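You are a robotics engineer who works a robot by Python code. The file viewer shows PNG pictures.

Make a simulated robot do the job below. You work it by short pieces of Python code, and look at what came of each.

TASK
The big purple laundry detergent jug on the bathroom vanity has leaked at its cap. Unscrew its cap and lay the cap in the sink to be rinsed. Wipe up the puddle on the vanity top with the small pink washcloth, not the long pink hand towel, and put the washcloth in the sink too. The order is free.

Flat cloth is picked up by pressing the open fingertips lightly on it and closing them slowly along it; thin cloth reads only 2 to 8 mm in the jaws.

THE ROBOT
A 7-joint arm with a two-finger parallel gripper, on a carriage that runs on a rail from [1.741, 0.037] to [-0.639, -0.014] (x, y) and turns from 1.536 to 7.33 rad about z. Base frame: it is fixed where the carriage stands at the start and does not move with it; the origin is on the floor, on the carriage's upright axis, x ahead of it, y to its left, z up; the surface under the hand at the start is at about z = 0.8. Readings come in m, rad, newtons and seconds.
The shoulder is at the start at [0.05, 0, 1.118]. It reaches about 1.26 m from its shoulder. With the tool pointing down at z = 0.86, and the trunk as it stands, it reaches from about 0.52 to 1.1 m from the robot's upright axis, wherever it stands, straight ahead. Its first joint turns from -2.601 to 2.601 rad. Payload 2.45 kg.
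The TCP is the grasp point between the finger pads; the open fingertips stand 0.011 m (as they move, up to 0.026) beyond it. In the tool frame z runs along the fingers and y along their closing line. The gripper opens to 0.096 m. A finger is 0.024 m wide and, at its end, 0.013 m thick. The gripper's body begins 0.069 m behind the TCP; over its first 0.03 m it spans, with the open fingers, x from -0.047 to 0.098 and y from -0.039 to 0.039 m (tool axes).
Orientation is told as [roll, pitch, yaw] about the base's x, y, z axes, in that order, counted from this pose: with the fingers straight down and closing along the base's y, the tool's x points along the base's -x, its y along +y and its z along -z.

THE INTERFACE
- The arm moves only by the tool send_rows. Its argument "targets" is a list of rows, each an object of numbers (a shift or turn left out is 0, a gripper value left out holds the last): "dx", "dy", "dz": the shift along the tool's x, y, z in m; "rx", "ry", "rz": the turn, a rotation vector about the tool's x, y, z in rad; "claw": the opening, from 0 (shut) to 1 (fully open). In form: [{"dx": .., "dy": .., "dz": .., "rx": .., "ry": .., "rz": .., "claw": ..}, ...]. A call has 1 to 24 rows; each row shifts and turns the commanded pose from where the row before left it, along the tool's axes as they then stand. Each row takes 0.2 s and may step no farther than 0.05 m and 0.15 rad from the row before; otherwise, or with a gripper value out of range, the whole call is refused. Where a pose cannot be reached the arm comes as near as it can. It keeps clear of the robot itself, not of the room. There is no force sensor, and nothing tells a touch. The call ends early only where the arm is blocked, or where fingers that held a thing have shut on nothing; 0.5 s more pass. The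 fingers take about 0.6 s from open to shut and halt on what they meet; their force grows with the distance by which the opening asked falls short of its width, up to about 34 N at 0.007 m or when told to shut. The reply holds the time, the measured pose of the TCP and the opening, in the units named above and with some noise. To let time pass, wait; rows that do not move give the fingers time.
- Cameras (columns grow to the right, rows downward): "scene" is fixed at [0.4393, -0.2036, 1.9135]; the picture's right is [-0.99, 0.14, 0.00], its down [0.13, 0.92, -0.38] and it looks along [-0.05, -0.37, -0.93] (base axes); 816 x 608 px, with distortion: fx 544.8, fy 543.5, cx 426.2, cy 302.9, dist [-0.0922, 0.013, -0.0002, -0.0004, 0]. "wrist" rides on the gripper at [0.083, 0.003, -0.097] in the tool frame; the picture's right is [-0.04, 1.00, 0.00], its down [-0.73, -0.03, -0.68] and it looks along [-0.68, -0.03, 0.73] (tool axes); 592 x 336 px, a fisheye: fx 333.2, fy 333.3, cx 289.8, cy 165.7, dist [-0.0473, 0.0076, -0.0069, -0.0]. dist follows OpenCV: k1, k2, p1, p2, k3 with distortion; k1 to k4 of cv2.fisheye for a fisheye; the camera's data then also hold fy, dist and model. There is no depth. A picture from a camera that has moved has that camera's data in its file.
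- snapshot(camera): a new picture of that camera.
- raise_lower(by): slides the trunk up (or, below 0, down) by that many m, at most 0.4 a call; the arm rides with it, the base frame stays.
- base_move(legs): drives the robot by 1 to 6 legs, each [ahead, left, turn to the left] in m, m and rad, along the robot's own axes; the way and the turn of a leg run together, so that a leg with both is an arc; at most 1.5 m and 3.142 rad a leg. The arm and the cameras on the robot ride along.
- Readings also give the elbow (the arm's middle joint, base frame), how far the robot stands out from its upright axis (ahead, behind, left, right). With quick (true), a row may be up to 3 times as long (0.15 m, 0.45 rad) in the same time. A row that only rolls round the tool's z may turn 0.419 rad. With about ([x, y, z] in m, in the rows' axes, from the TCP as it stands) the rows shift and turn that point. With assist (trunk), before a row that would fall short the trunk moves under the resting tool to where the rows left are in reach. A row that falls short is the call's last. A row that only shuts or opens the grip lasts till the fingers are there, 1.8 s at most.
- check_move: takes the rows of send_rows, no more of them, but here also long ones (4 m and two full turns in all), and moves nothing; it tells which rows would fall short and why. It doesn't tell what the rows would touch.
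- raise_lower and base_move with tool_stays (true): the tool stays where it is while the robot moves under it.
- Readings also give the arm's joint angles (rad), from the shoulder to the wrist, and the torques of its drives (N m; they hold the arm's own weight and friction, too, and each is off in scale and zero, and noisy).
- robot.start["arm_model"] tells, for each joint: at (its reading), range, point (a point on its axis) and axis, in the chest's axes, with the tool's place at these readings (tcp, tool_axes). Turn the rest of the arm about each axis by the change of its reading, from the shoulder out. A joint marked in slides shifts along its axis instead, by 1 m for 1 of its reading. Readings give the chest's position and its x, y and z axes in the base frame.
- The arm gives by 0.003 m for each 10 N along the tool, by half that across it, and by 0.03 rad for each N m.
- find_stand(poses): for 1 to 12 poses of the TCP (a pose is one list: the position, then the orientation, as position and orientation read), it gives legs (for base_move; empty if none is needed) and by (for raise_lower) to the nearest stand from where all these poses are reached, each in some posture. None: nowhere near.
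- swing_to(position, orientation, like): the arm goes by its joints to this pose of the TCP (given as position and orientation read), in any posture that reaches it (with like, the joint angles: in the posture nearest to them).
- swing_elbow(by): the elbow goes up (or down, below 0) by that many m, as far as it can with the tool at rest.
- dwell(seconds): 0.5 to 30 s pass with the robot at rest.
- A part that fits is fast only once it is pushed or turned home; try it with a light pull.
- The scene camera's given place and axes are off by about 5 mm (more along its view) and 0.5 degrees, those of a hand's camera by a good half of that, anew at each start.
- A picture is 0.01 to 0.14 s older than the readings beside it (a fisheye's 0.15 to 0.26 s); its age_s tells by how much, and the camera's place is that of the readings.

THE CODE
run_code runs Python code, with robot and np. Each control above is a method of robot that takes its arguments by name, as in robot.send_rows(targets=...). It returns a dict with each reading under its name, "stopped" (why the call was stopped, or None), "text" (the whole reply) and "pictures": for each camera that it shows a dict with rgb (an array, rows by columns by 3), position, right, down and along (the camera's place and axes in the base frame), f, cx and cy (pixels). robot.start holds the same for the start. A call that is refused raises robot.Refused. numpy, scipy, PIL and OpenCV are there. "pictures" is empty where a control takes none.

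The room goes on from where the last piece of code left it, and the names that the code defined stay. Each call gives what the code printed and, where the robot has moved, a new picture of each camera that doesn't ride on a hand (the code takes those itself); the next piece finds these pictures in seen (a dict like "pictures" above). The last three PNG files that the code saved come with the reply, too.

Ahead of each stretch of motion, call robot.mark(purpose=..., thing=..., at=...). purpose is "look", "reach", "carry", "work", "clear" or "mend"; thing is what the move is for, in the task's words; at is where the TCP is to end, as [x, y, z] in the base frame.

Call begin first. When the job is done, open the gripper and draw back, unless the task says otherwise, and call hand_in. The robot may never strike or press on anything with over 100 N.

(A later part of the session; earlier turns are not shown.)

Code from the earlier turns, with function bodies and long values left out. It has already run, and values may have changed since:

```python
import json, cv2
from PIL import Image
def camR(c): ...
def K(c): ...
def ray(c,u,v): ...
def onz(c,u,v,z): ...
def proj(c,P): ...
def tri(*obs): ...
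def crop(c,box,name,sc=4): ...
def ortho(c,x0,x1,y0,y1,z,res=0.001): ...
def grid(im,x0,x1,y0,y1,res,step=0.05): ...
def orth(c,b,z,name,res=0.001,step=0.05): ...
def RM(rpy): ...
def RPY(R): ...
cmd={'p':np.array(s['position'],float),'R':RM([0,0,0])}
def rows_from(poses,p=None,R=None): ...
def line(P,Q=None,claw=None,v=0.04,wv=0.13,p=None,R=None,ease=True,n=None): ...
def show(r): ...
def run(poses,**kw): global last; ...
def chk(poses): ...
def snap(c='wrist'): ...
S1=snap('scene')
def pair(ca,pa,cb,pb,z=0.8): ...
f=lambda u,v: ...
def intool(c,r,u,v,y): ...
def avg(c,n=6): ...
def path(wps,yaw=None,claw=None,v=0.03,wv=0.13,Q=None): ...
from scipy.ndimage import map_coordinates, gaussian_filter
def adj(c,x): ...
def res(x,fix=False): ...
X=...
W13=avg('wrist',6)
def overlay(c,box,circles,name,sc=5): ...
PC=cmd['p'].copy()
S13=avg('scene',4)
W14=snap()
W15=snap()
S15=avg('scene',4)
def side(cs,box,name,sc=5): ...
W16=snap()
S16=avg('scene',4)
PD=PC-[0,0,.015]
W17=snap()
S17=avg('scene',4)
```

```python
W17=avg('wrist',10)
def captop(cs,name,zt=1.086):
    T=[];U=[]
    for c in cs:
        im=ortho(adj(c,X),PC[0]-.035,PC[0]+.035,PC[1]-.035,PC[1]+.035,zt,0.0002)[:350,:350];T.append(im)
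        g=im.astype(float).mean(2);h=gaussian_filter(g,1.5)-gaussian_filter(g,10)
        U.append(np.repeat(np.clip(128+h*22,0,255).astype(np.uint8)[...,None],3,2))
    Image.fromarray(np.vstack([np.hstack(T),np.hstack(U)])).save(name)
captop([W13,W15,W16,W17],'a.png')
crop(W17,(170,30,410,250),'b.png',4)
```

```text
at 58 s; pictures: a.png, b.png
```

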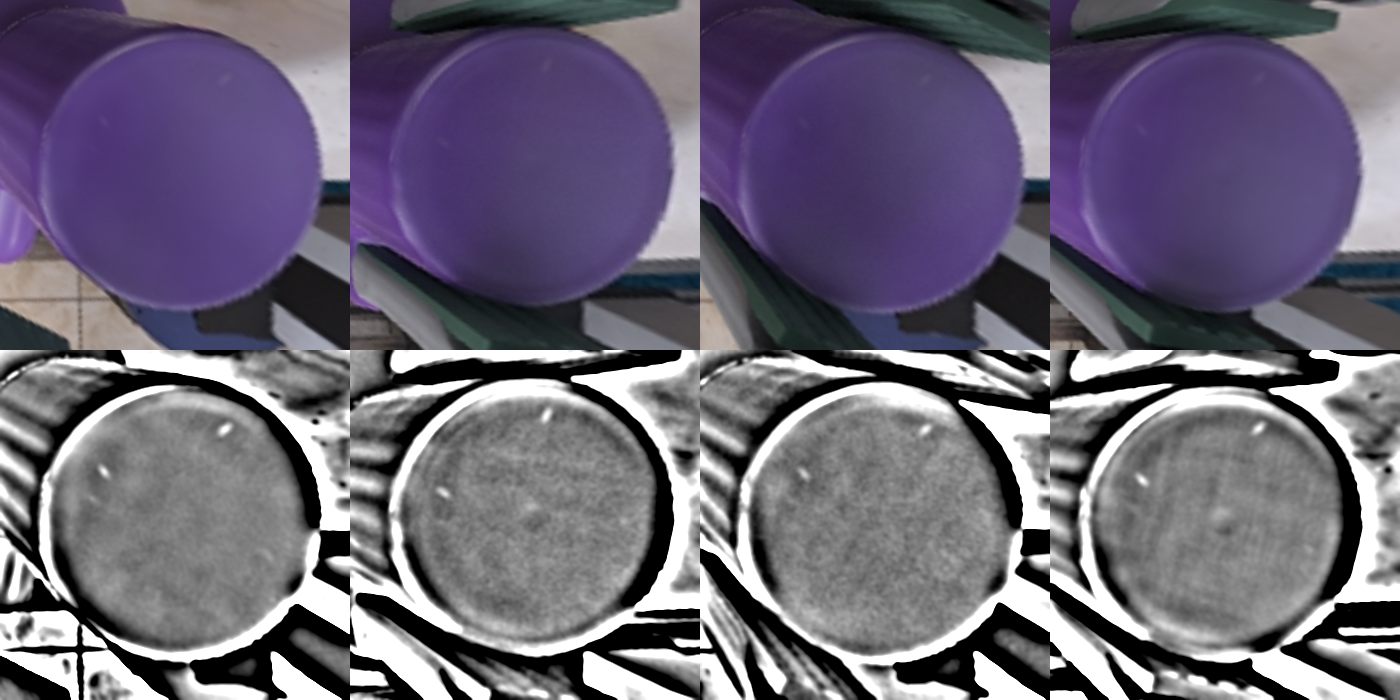

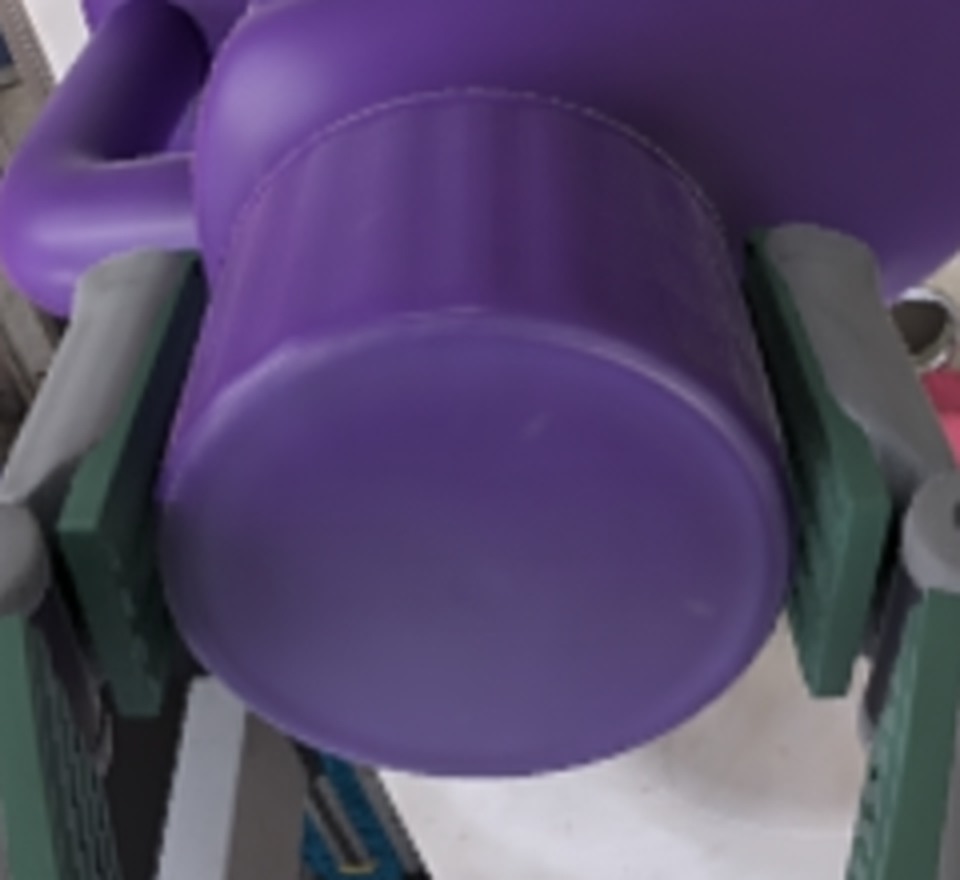

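```python
robot.mark(purpose='work',thing="detergent jug's cap",at=list(PC))
r=run([(PD,RM([0,0,y]),None) for y in (-3.23,-3.12,-3.0,-2.9)])
W18=avg('wrist',6);S18=avg('scene',4)
captop([W13,W17,W18],'b.png')
crop(W18,(0,0,592,336),'w1.png',2)
side([S13,S18],(160,290,300,420),'a.png',4)
```

```text
t 59.8 pos [0.778, -0.5626, 1.0734] ori [0.002, 0.003, -2.908] w 0.0564 stopped None
  q [0.658, 1.754, 0.239, 0.239, 0.0, -1.752, 2.248] tau [0.15, 14.78, 3.14, 1.43, -0.11, -0.4, -0.13] chest z 1.1187
  cmd [ 0.778  -0.5636  1.064 ] [ 0.   0.  -2.9] err [-0.      0.001   0.0094]
at 60 s; pictures: scene, b.png, w1.png, a.png
```

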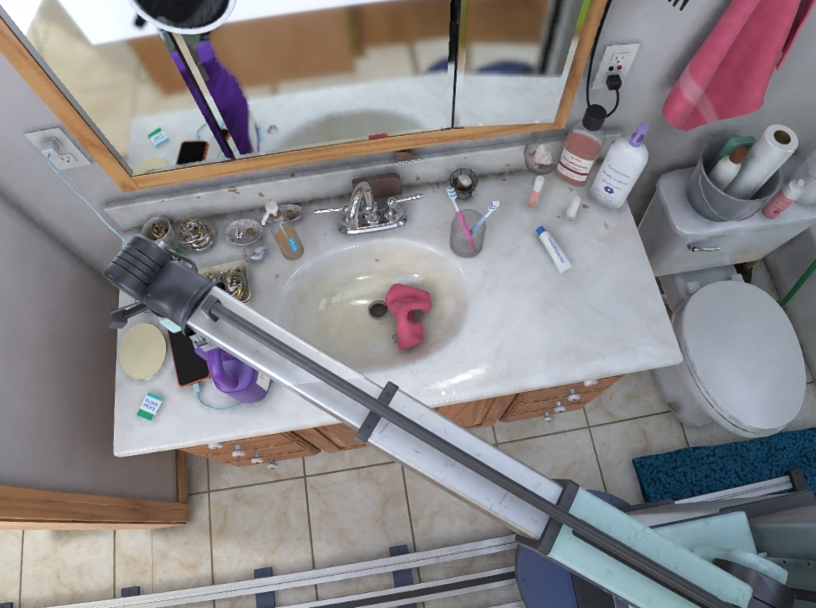

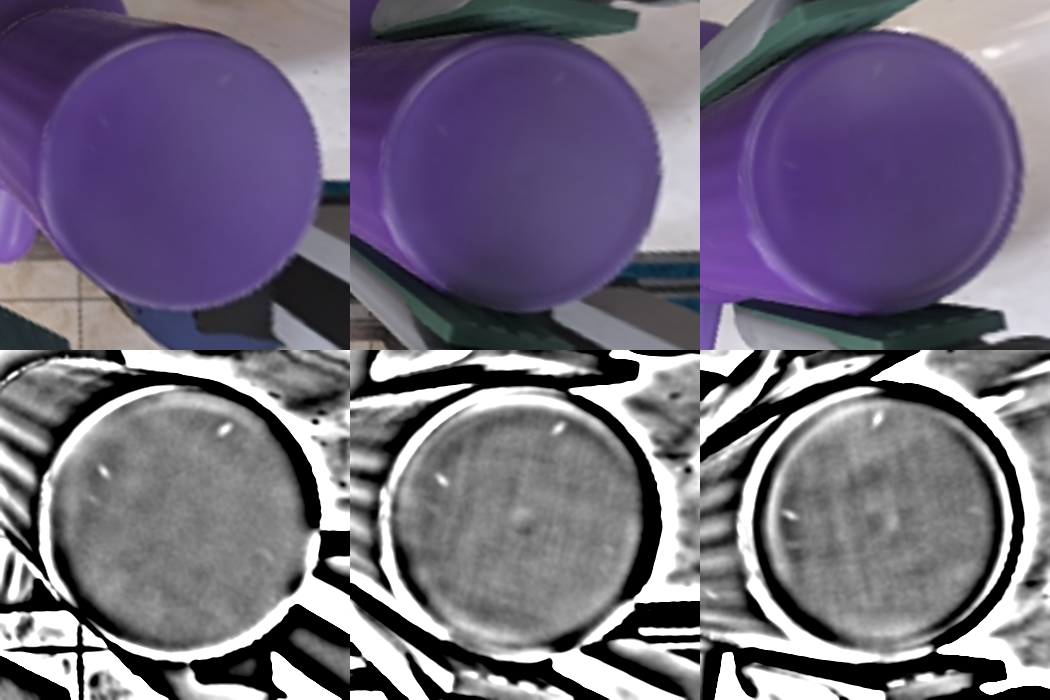

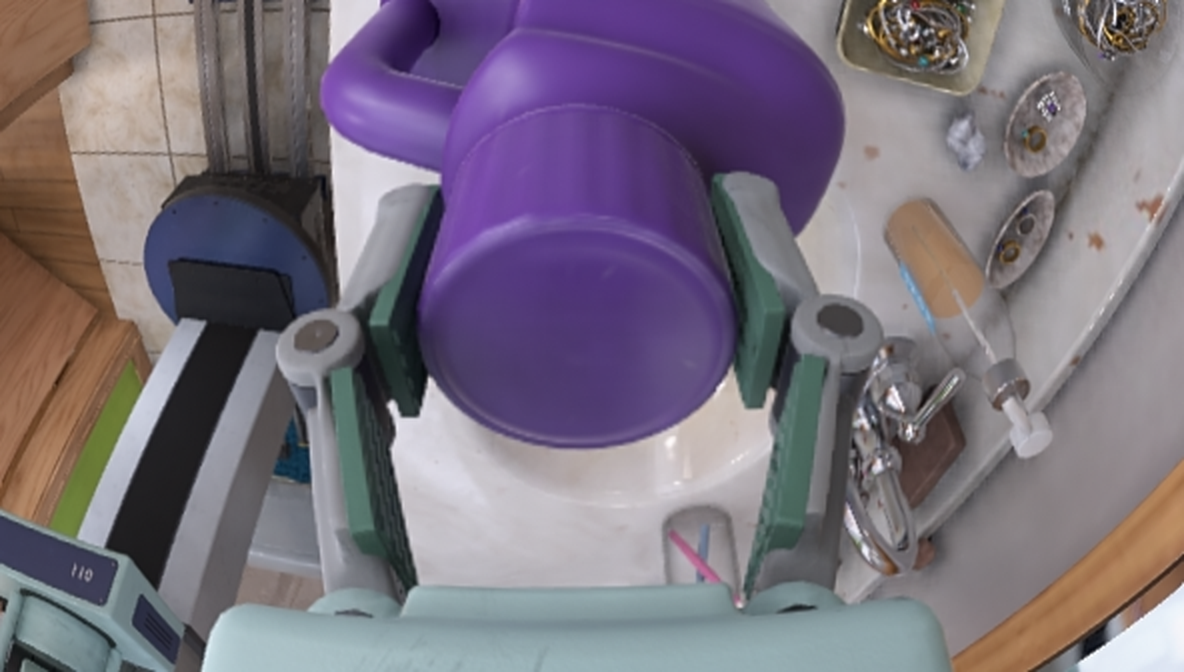

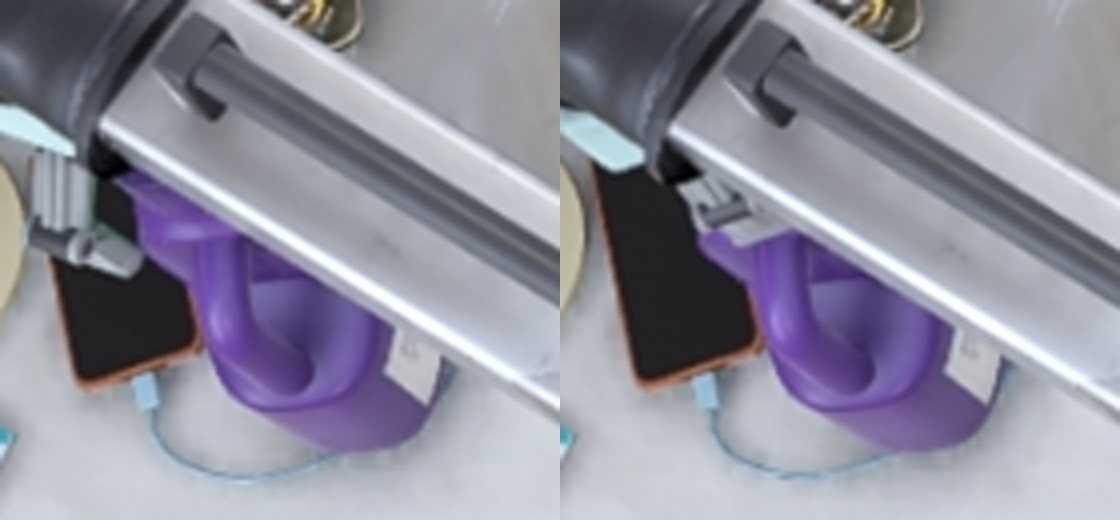

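```python
robot.mark(purpose='work',thing="detergent jug's cap",at=[PC[0],PC[1],1.073])
ys=np.r_[-2.78,np.linspace(-2.54,-0.42,9),-0.30]
zs=np.interp(ys,[-2.9,-2.3,-0.3],[1.064,1.071,1.0725])
r=run([([PC[0],PC[1],zz],RM([0,0,y]),None) for y,zz in zip(ys,zs)])
W19=avg('wrist',6);S19=avg('scene',4)
captop([W13,W18,W19],'b.png')
crop(W19,(0,0,592,336),'w1.png',2)
side([S13,S19],(160,290,300,420),'a.png',4)
```

```text
Traceback (most recent call last):
  File "code24", line 5, in <module>
    r=run([([PC[0],PC[1],zz],RM([0,0,y]),None) for y,zz in zip(ys,zs)])
  File "code3", line 35, in run
    r=robot.send_rows(targets=rows_from(ch),**kw);last=r
Refused: row 2 steps farther than a row can; nothing moved
at 60 s; pictures: scene
```

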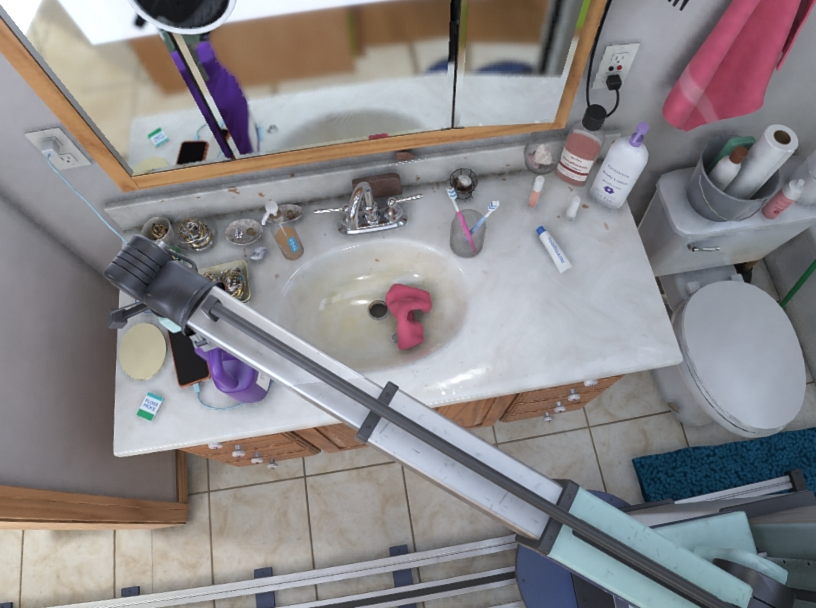

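```python
robot.mark(purpose='work',thing="detergent jug's cap",at=[PC[0],PC[1],1.073])
ys=np.linspace(-2.9,-0.3,19)[1:]
zs=np.interp(ys,[-2.9,-2.3,-0.3],[1.064,1.071,1.0725])
r=run([([PC[0],PC[1],zz],RM([0,0,y]),None) for y,zz in zip(ys,zs)])
W19=avg('wrist',6);S19=avg('scene',4)
captop([W13,W18,W19],'b.png')
crop(W19,(0,0,592,336),'w1.png',2)
side([S13,S19],(160,290,300,420),'a.png',4)
```

```text
t 63.9 pos [0.7769, -0.5645, 1.0767] ori [-0.007, 0.011, -0.304] w 0.0564 stopped None
  q [0.656, 1.756, 0.239, 0.239, -0.012, -1.766, -0.354] tau [0.12, 22.47, 9.19, 7.25, 0.43, 0.65, -0.12] chest z 1.1187
  cmd [ 0.778  -0.5636  1.0725] [ 0.   0.  -0.3] err [-0.0011 -0.0009  0.0042]
at 64 s; pictures: scene, b.png, w1.png, a.png
```

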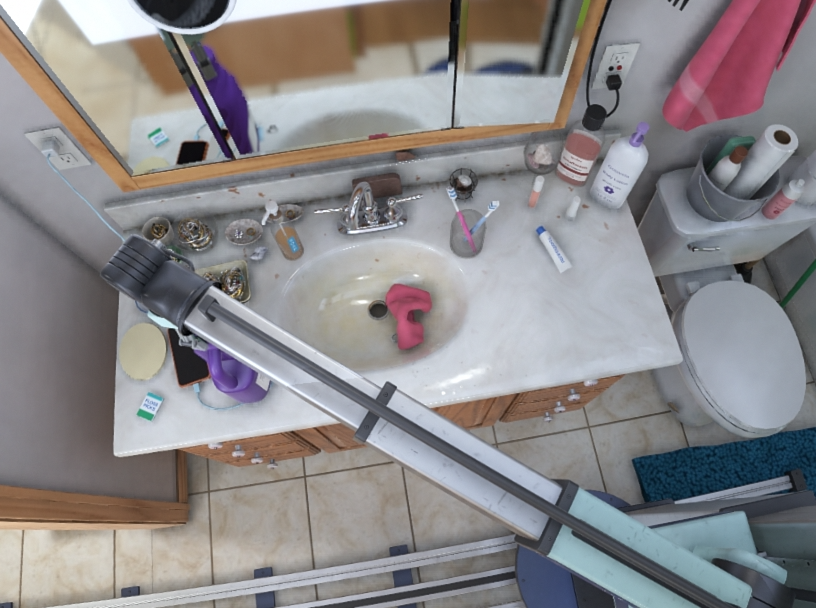

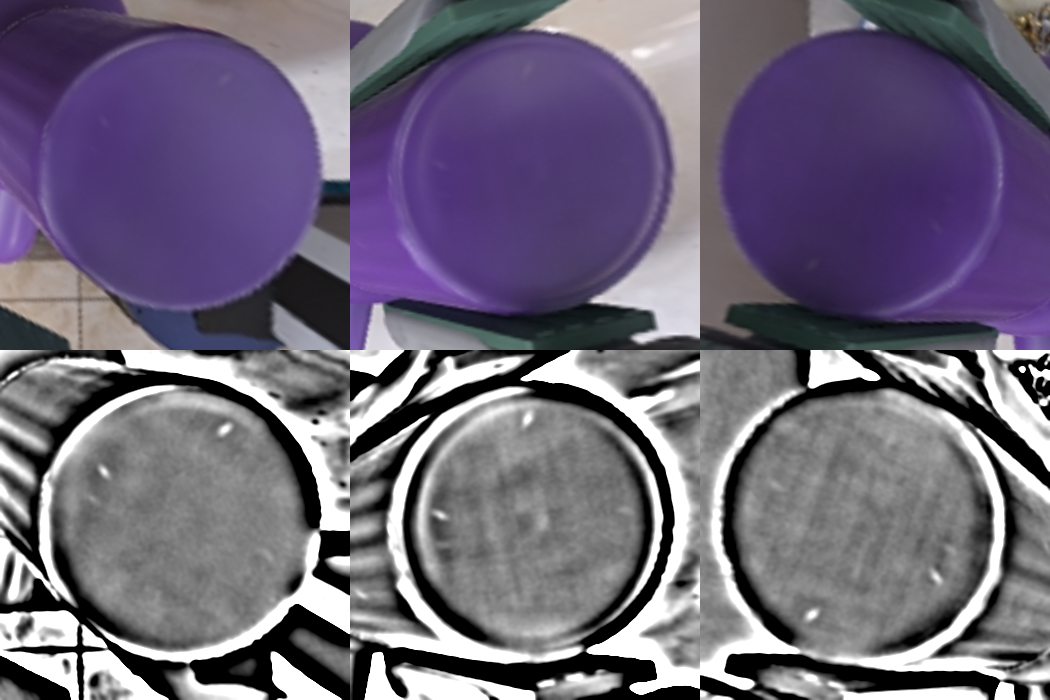

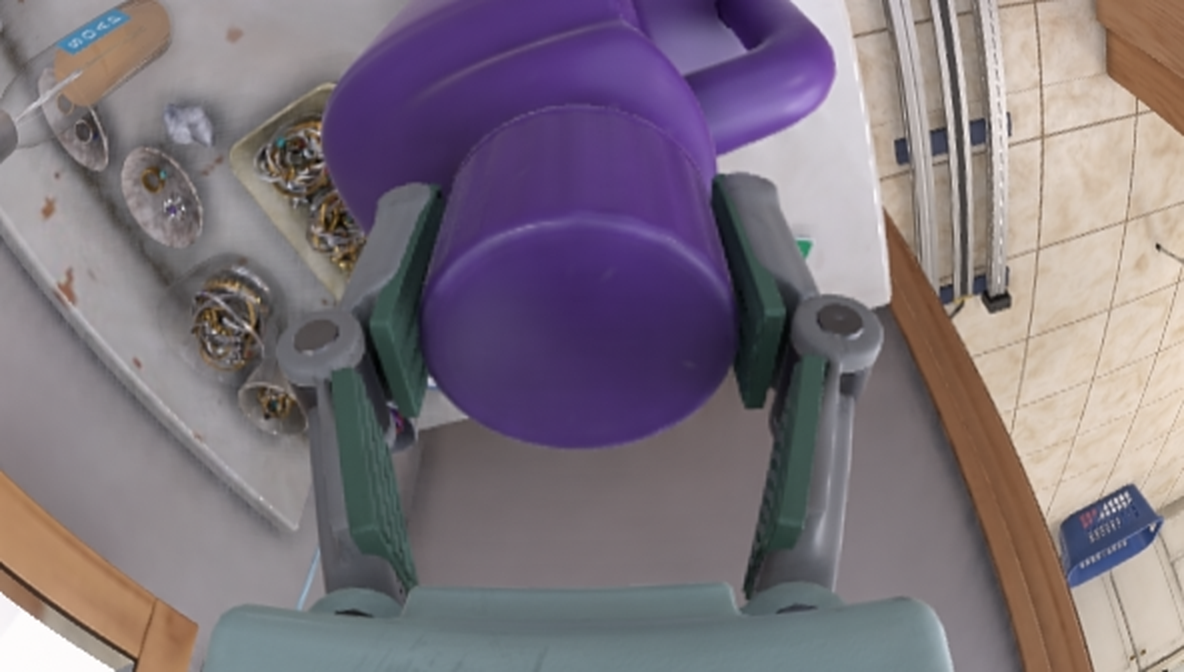

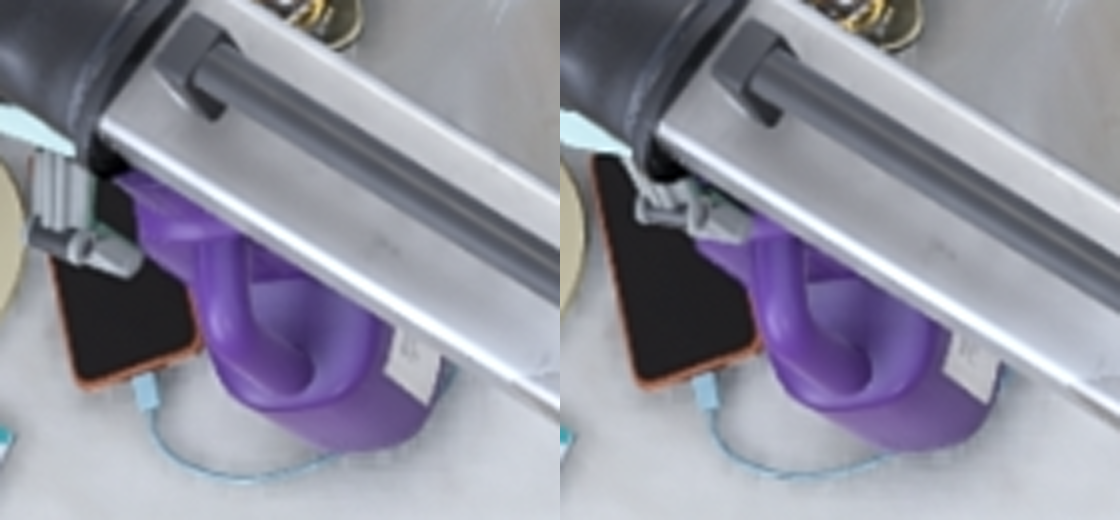

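```python
robot.mark(purpose='work',thing="detergent jug's cap",at=[PC[0],PC[1],1.078])
ys=np.linspace(-0.3,2.3,19)[1:]
zs=np.interp(ys,[-0.3,0.2,2.3],[1.0725,1.075,1.078])
r=run([([PC[0],PC[1],zz],RM([0,0,y]),None) for y,zz in zip(ys,zs)])
W20=avg('wrist',4);S20=avg('scene',4)
crop(W20,(0,0,592,336),'w1.png',2)
side([S13,S20],(160,290,300,420),'a.png',4)
```

```text
t 68.1 pos [0.779, -0.5631, 1.0783] ori [0.005, 0.004, 2.296] w 0.0564 stopped None
  q [0.658, 1.761, 0.239, 0.239, -0.003, -1.756, -2.957] tau [-1.31, 29.43, 7.53, 5.57, 0.38, -0.19, -0.05] chest z 1.1176
  cmd [ 0.778  -0.5636  1.078 ] [0.  0.  2.3] err [0.001  0.0005 0.0003]
at 68 s; pictures: scene, w1.png, a.png
```

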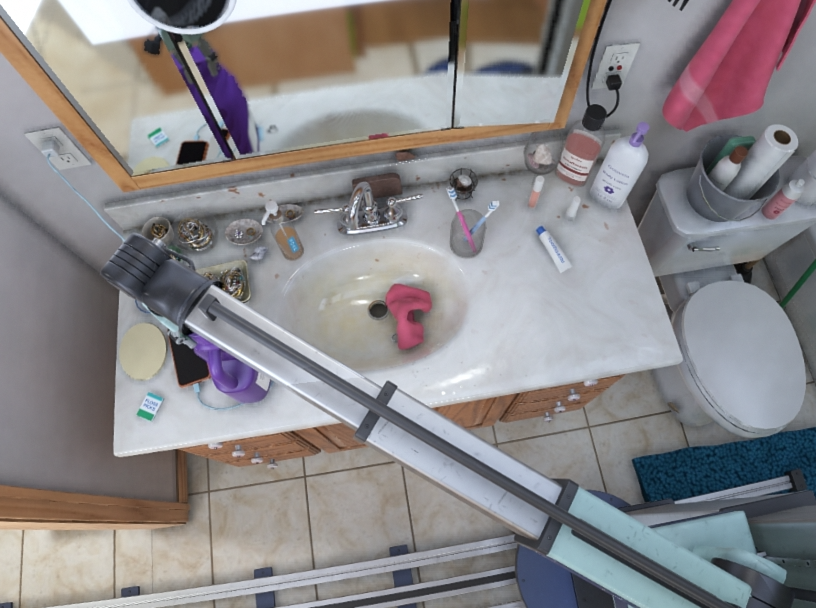

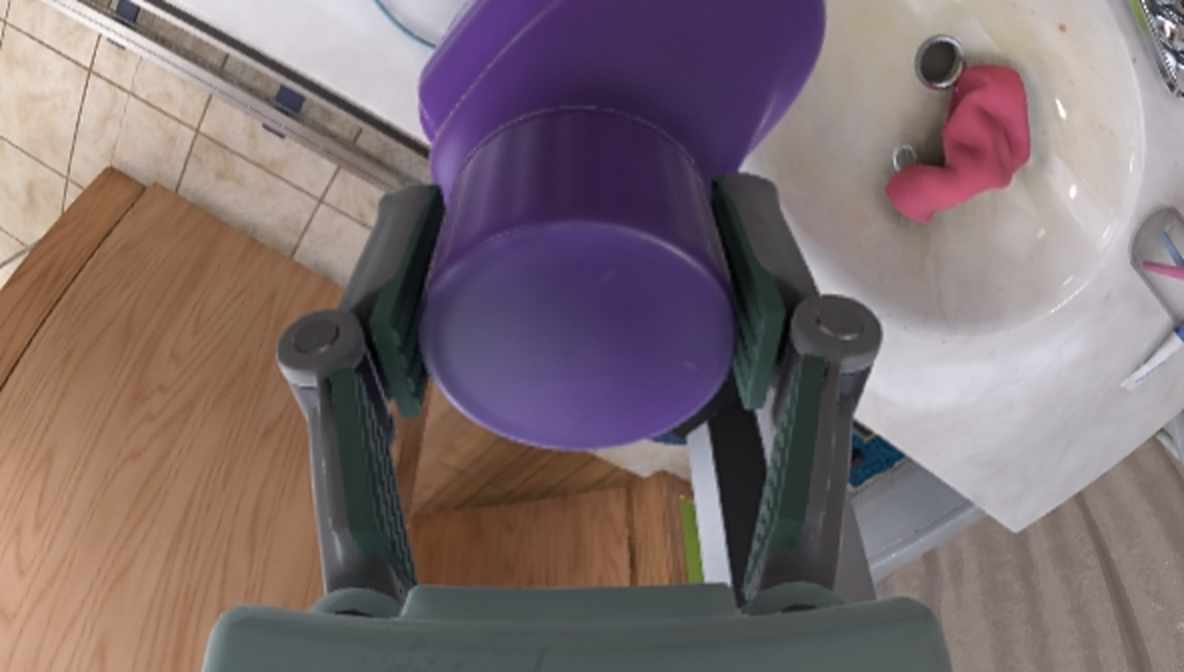

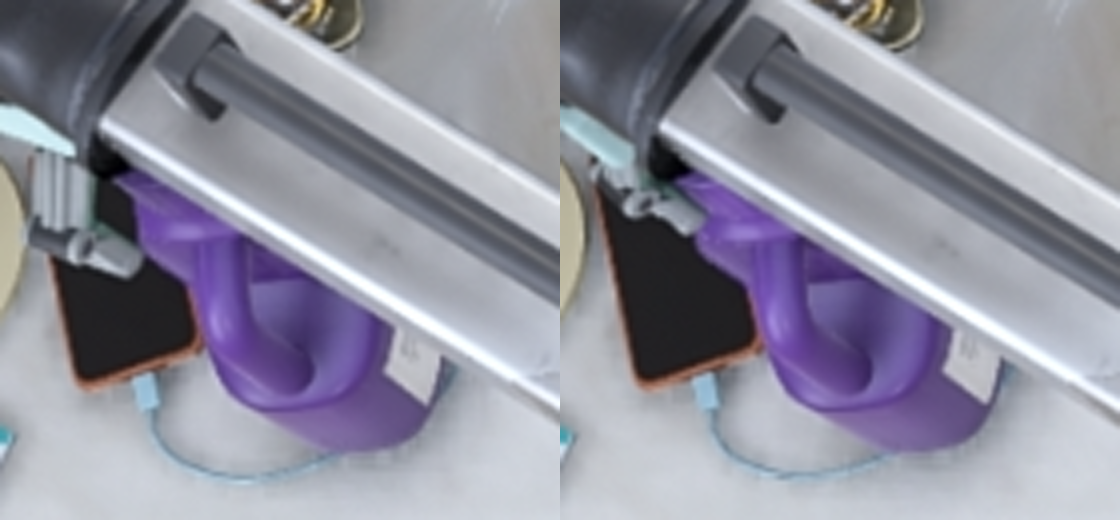

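```python
robot.mark(purpose='work',thing="detergent jug's cap",at=[PC[0],PC[1],1.085])
r=run([([PC[0],PC[1],zz],cmd['R'],None) for zz in (1.0815,1.085)])
W21=avg('wrist',4);S21=avg('scene',4)
Image.fromarray(np.vstack([W20['rgb'],W21['rgb']])).resize((1036,1176),Image.LANCZOS).save('w1.png')
side([S20,S21],(160,290,300,420),'a.png',4)
```

```text
t 68.8 pos [0.7784, -0.5647, 1.0847] ori [0.003, 0.004, 2.296] w 0.0564 stopped None
  q [0.658, 1.766, 0.239, 0.239, -0.002, -1.765, -2.957] tau [0.19, 29.05, 8.74, 6.37, 0.09, -0.05, 0.04] chest z 1.1177
  cmd [ 0.778  -0.5636  1.085 ] [0.  0.  2.3] err [ 0.0004 -0.0011 -0.0003]
at 69 s; pictures: scene, w1.png, a.png
```

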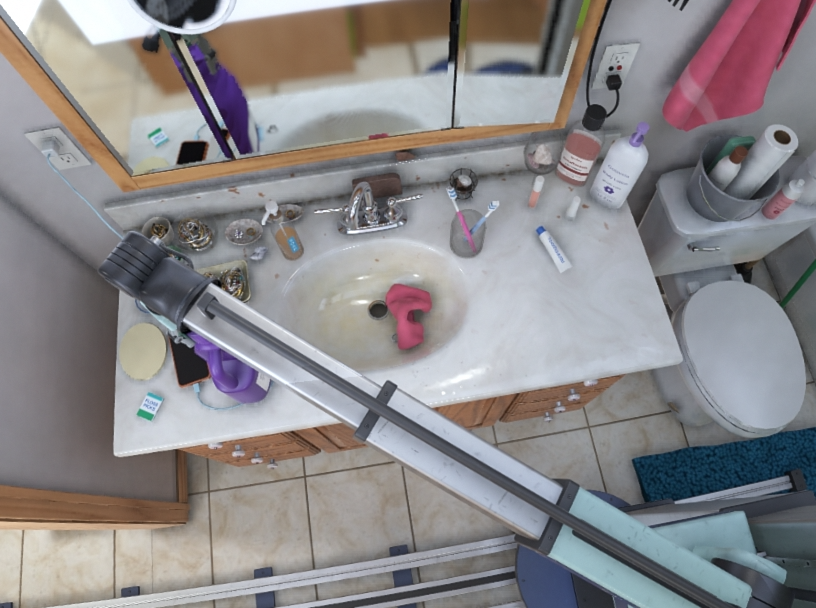

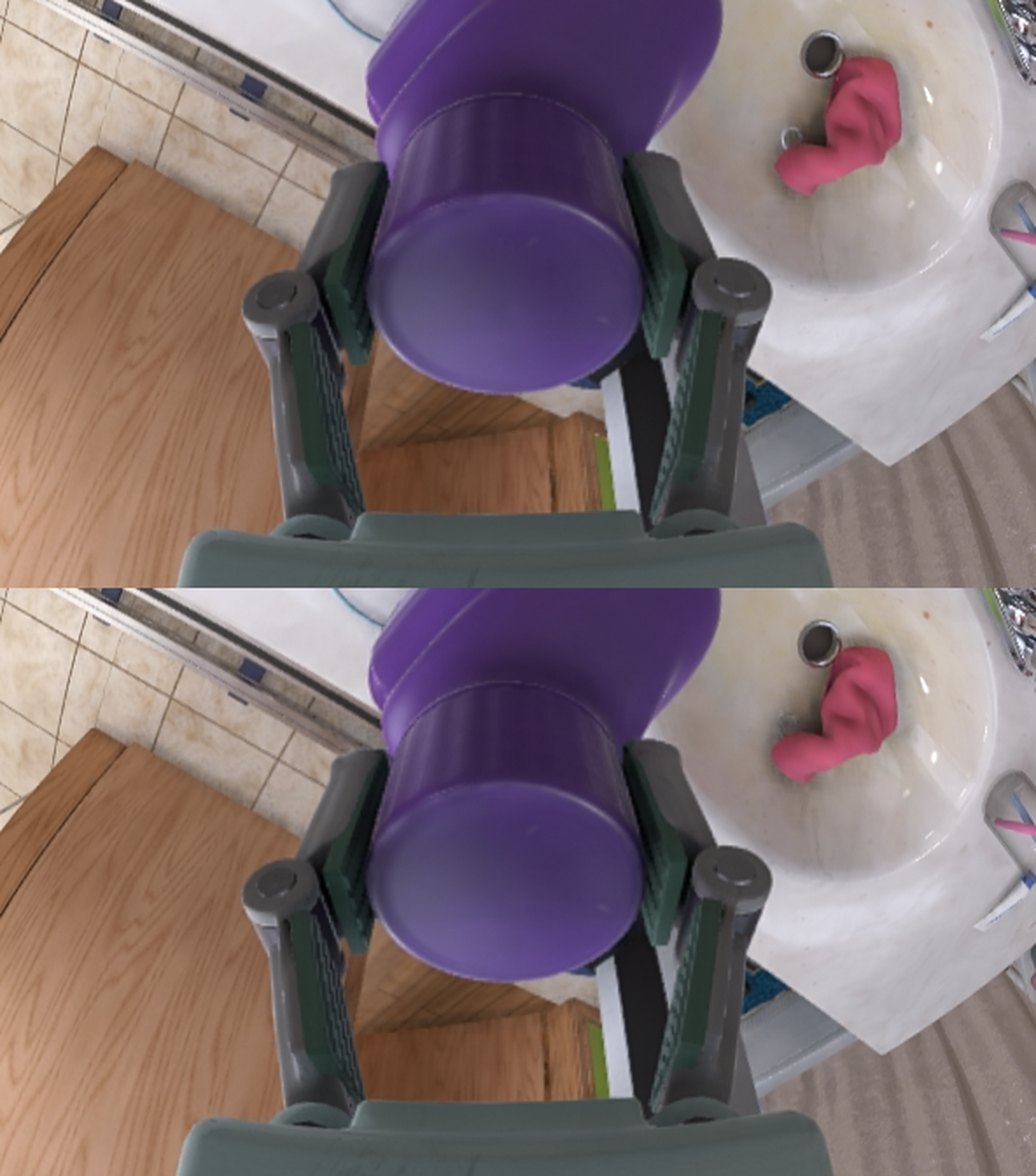

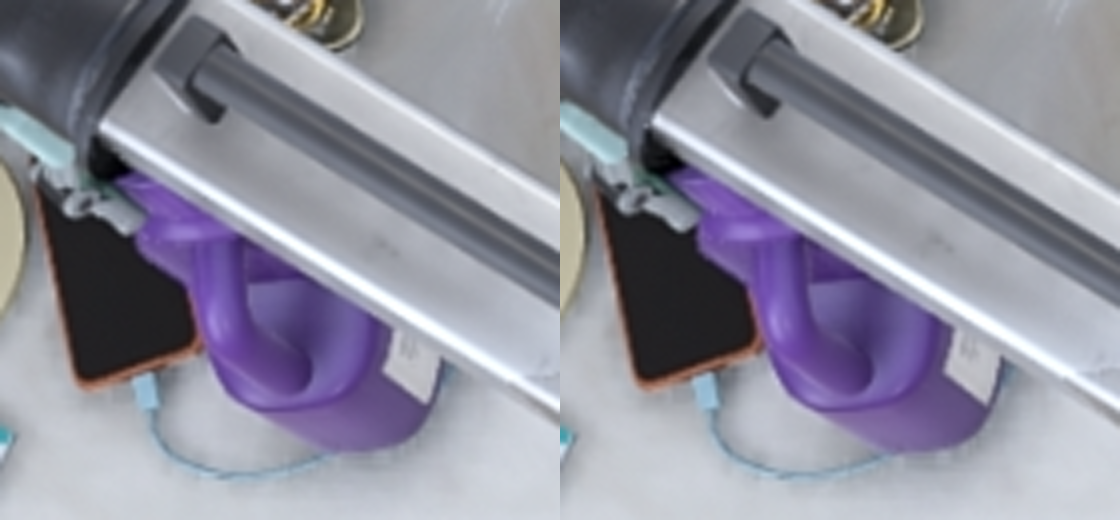

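```python
A=line([PC[0],PC[1],1.128],v=0.018,ease=False)
sv=dict(cmd);cmd['p']=A[-1][0]
B=path([[0.745,-0.572,1.14],[0.65,-0.605,1.115],[0.565,-0.645,0.99],[0.54,-0.665,0.86],[0.538,-0.668,0.745]],yaw=0.25,v=0.04,wv=0.14)
cmd.update(sv)
print(len(A+B));c=robot.check_move(targets=rows_from(A+B));print(c['text'])
if 'every row' in c['text']:
    robot.mark(purpose='carry',thing="detergent jug's cap",at=[0.538,-0.668,0.745])
    r=run(A+B)
    W22=avg('wrist',4);S22=avg('scene',4)
    crop(W22,(0,0,592,336),'w1.png',2)
    crop(S22,(160,200,480,420),'a.png',3)
```

```text
19
every row is in reach
t 73.1 pos [0.5385, -0.6669, 0.7476] ori [0.0, -0.003, 0.254] w 0.0564 stopped None
  q [0.939, 1.386, 0.19, 0.19, 0.002, -1.384, -1.196] tau [0.28, 25.4, -7.83, -4.83, 0.1, 0.08, 0.03] chest z 1.1177
  cmd [ 0.538 -0.668  0.745] [0.   0.   0.25] err [0.0005 0.0011 0.0026]
at 73 s; pictures: scene, w1.png, a.png
```

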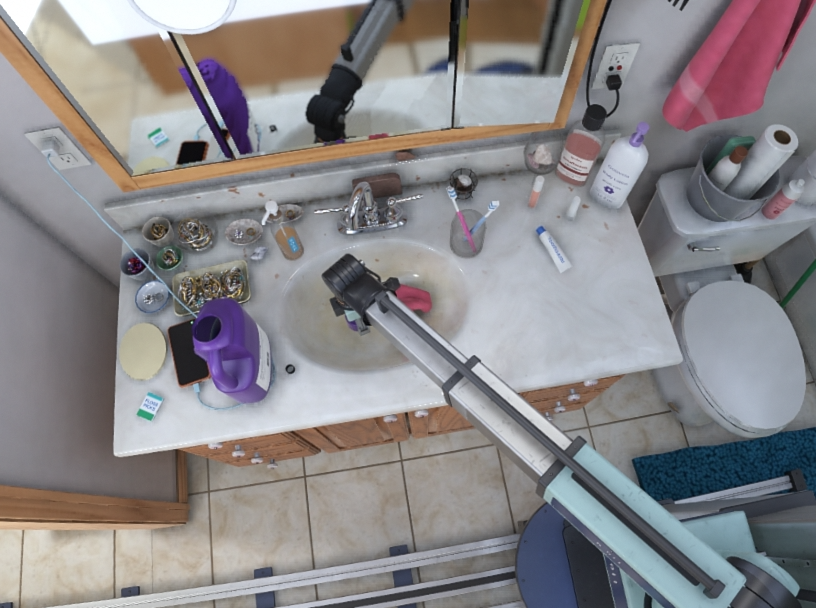

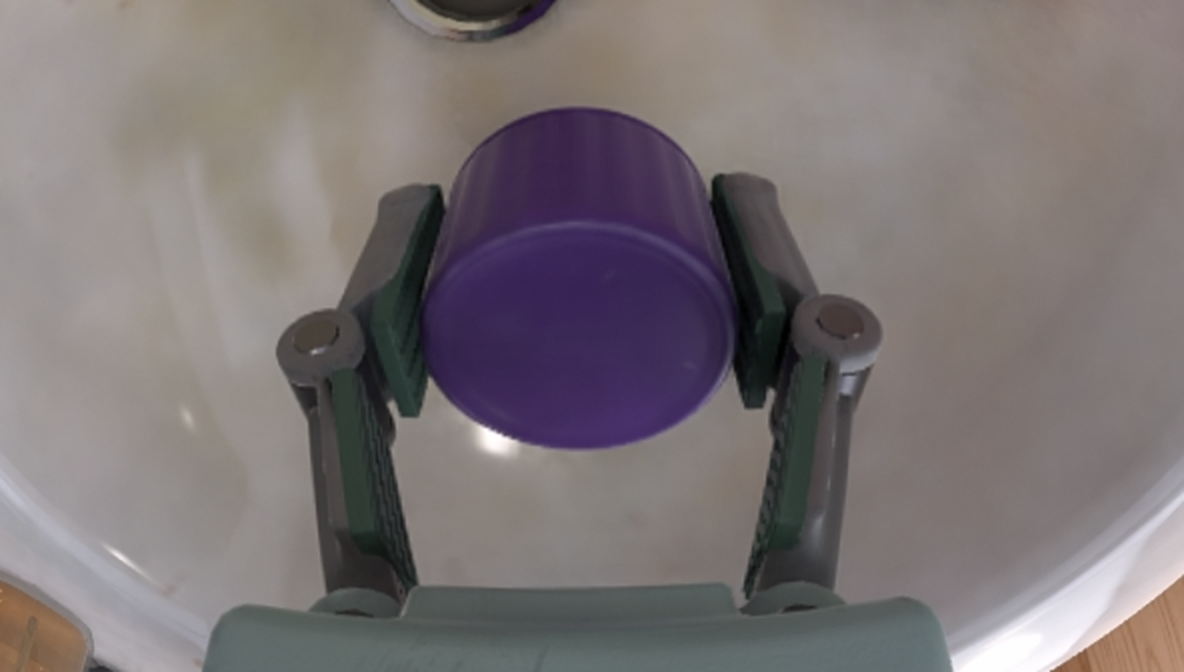

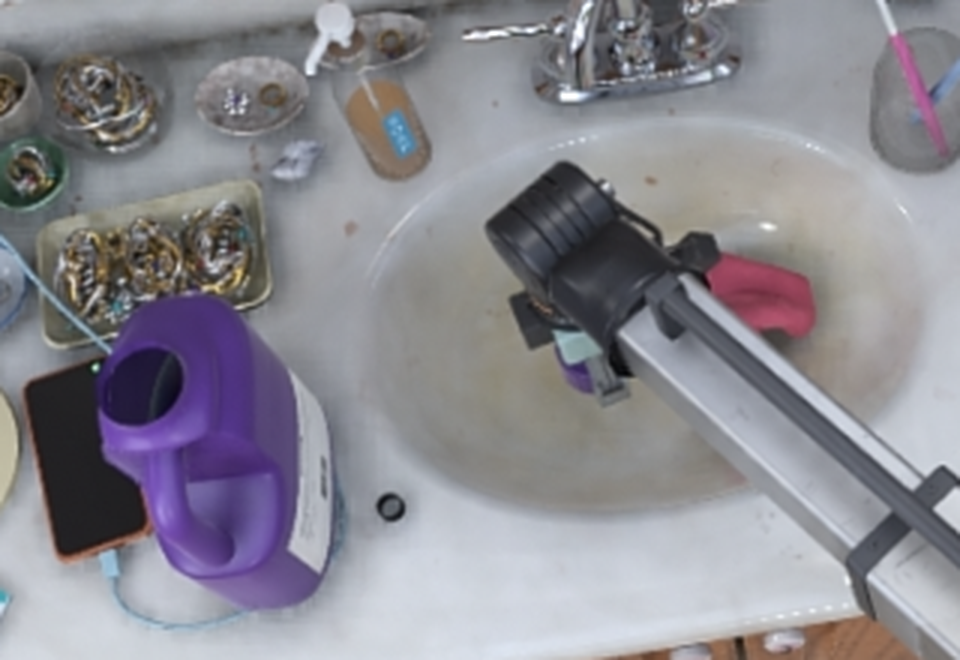

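```python
robot.mark(purpose='carry',thing="detergent jug's cap",at=[0.538,-0.668,0.708])
r=run([([0.538,-0.668,zz],cmd['R'],None) for zz in (0.735,0.724,0.716,0.711,0.708)])
W23=avg('wrist',3)
crop(W23,(0,0,592,336),'w1.png',2)
```

```text
t 74.3 pos [0.5382, -0.6699, 0.7143] ori [0.005, -0.004, 0.258] w 0.0564 stopped None
  q [0.942, 1.347, 0.195, 0.195, 0.007, -1.351, -1.199] tau [-0.02, 17.66, -7.46, -4.09, -0.09, 0.12, -0.05] chest z 1.1178
  cmd [ 0.538 -0.668  0.708] [0.   0.   0.25] err [ 0.0002 -0.0019  0.0063]
at 74 s; pictures: scene, w1.png
```

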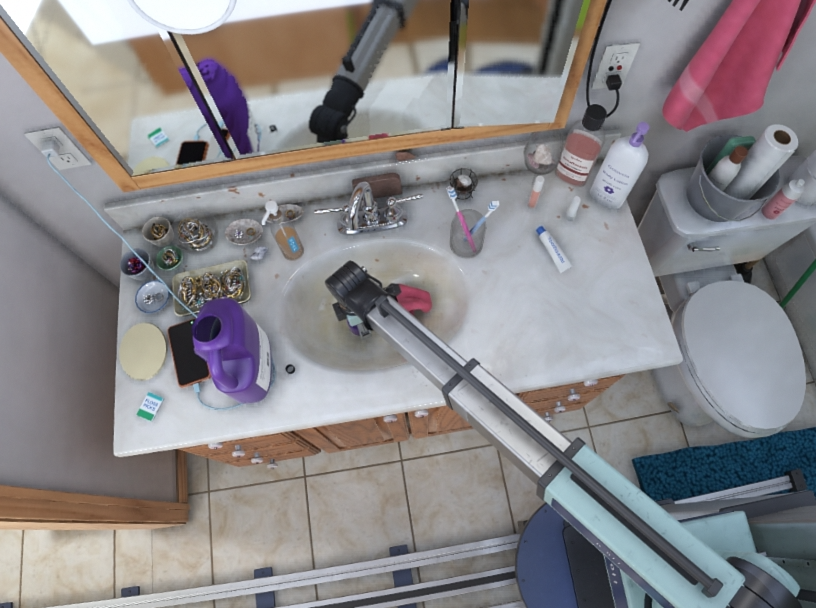

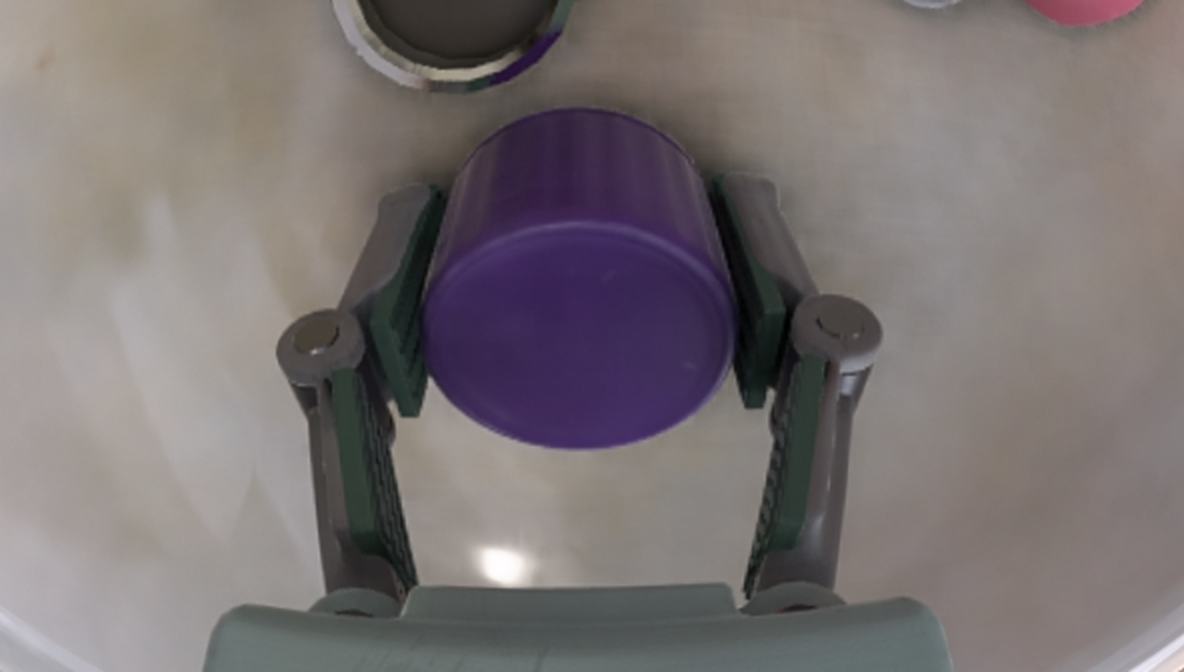

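```python
robot.mark(purpose='clear',thing="detergent jug's cap",at=[0.40,-0.53,1.03])
A=[([0.538,-0.669,0.713],cmd['R'],None),([0.538,-0.669,0.713],cmd['R'],0.9)]
sv=dict(cmd);cmd['p']=np.array(A[-1][0])
B=path([[0.538,-0.668,0.79],[0.51,-0.64,0.92],[0.40,-0.53,1.03]],v=0.04);cmd.update(sv)
r=run(A+B)
W24=avg('wrist',3);S24=avg('scene',4)
crop(W24,(0,0,592,336),'w1.png',2)
Image.fromarray(np.vstack([cv2.resize(c['rgb'][100:470,100:700],None,fx=1.8,fy=1.8,interpolation=cv2.INTER_CUBIC) for c in (S1,S24)])).save('a.png')
orth(S21,(0.05,0.55,-0.8,-0.38),0.8,'o1.png',res=0.0005)
```

```text
t 78.0 pos [0.4018, -0.5295, 1.0303] ori [0.0, 0.0, 0.255] w 0.0868 stopped None
  q [0.986, 1.772, 0.094, 0.094, 0.0, -1.772, -1.243] tau [-0.06, 20.23, 8.03, 5.95, -0.01, -0.11, -0.02] chest z 1.1179
  cmd [ 0.4  -0.53  1.03] [0.   0.   0.25] err [0.0018 0.0005 0.0003]
at 78 s; pictures: scene, w1.png, a.png, o1.png
```

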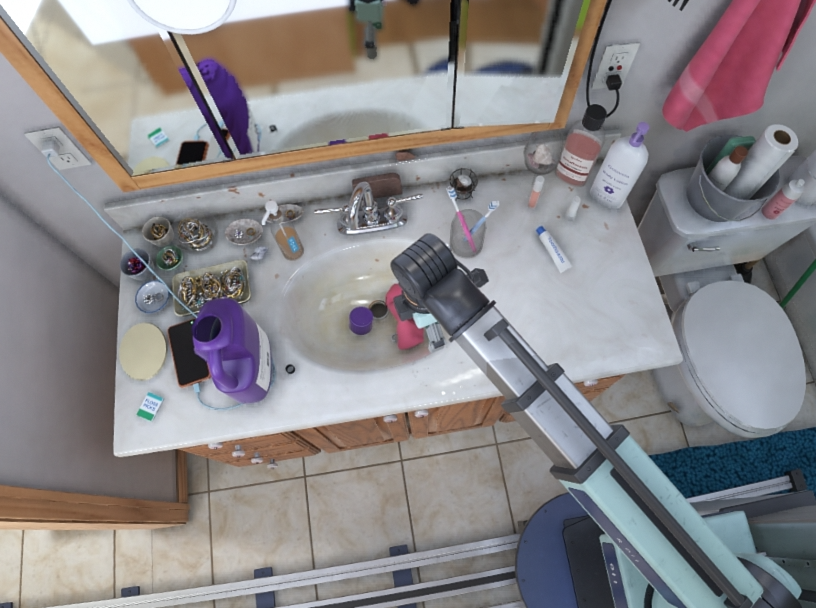

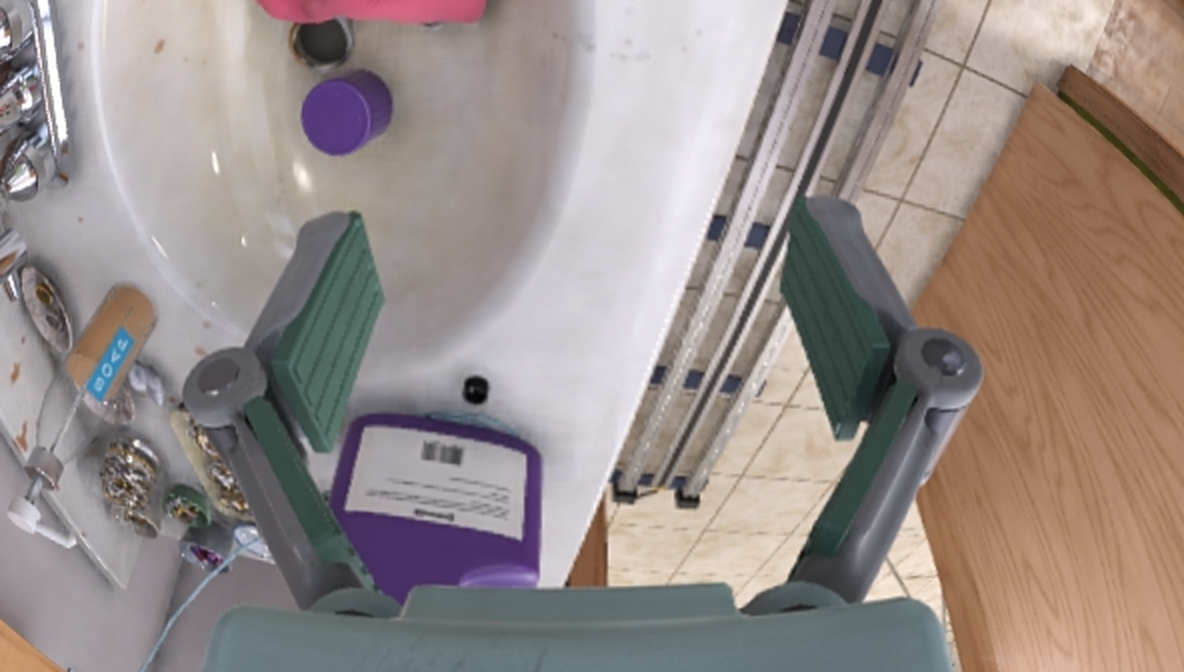

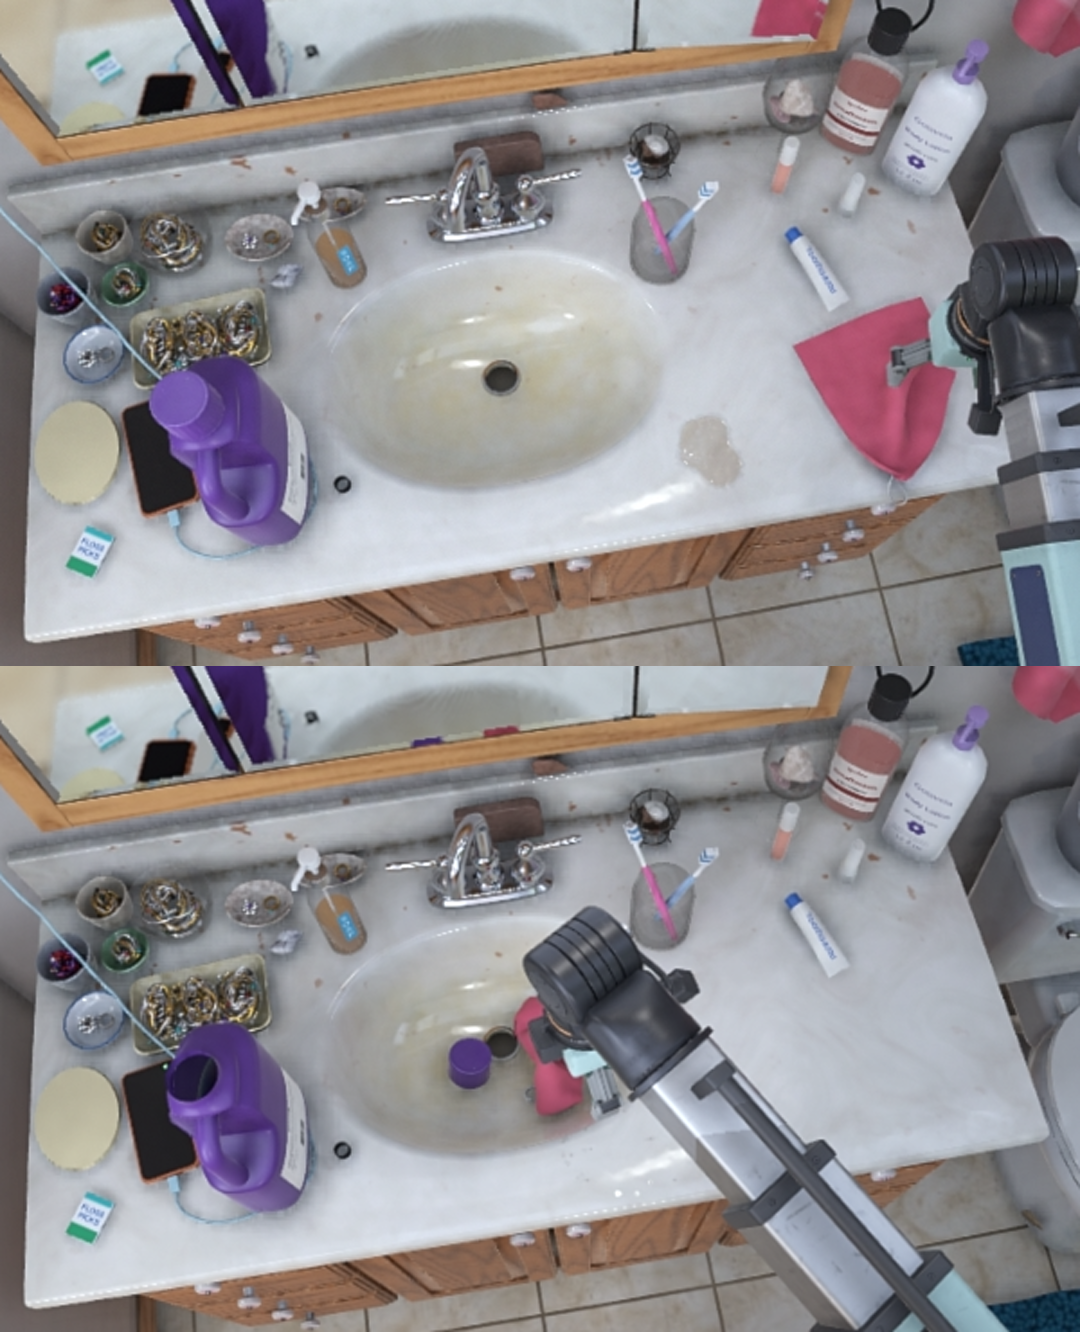

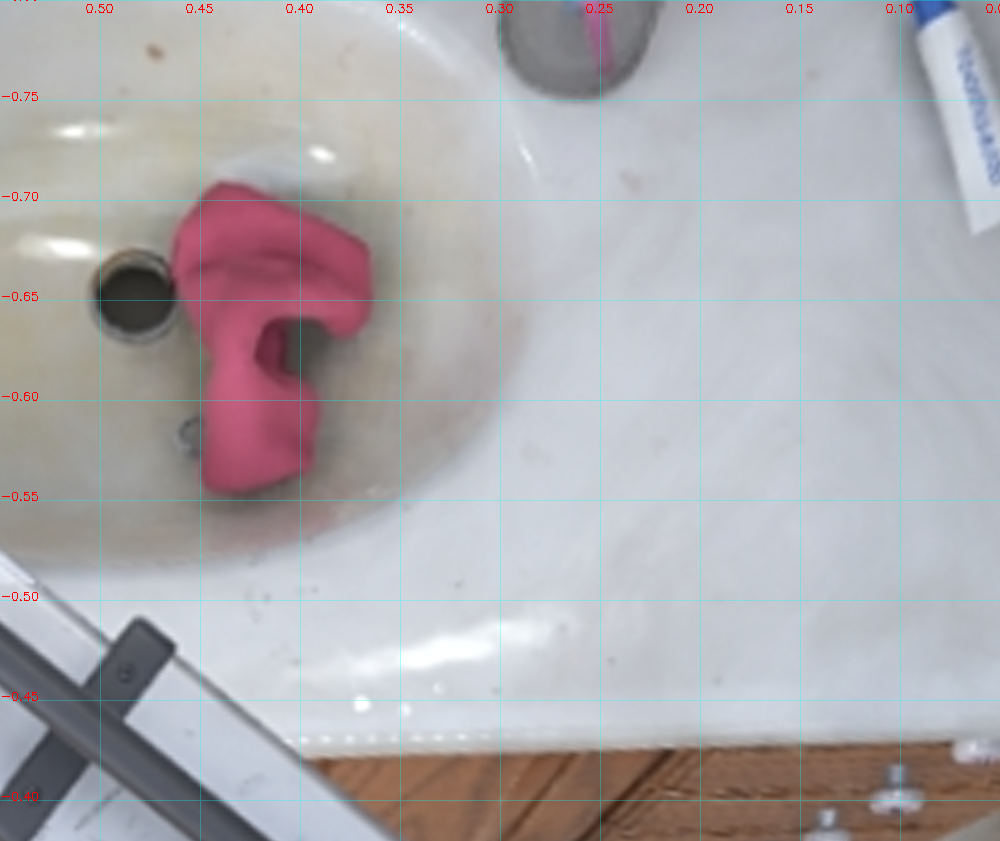

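Request:
hand_in()

```text
Handed in.
```

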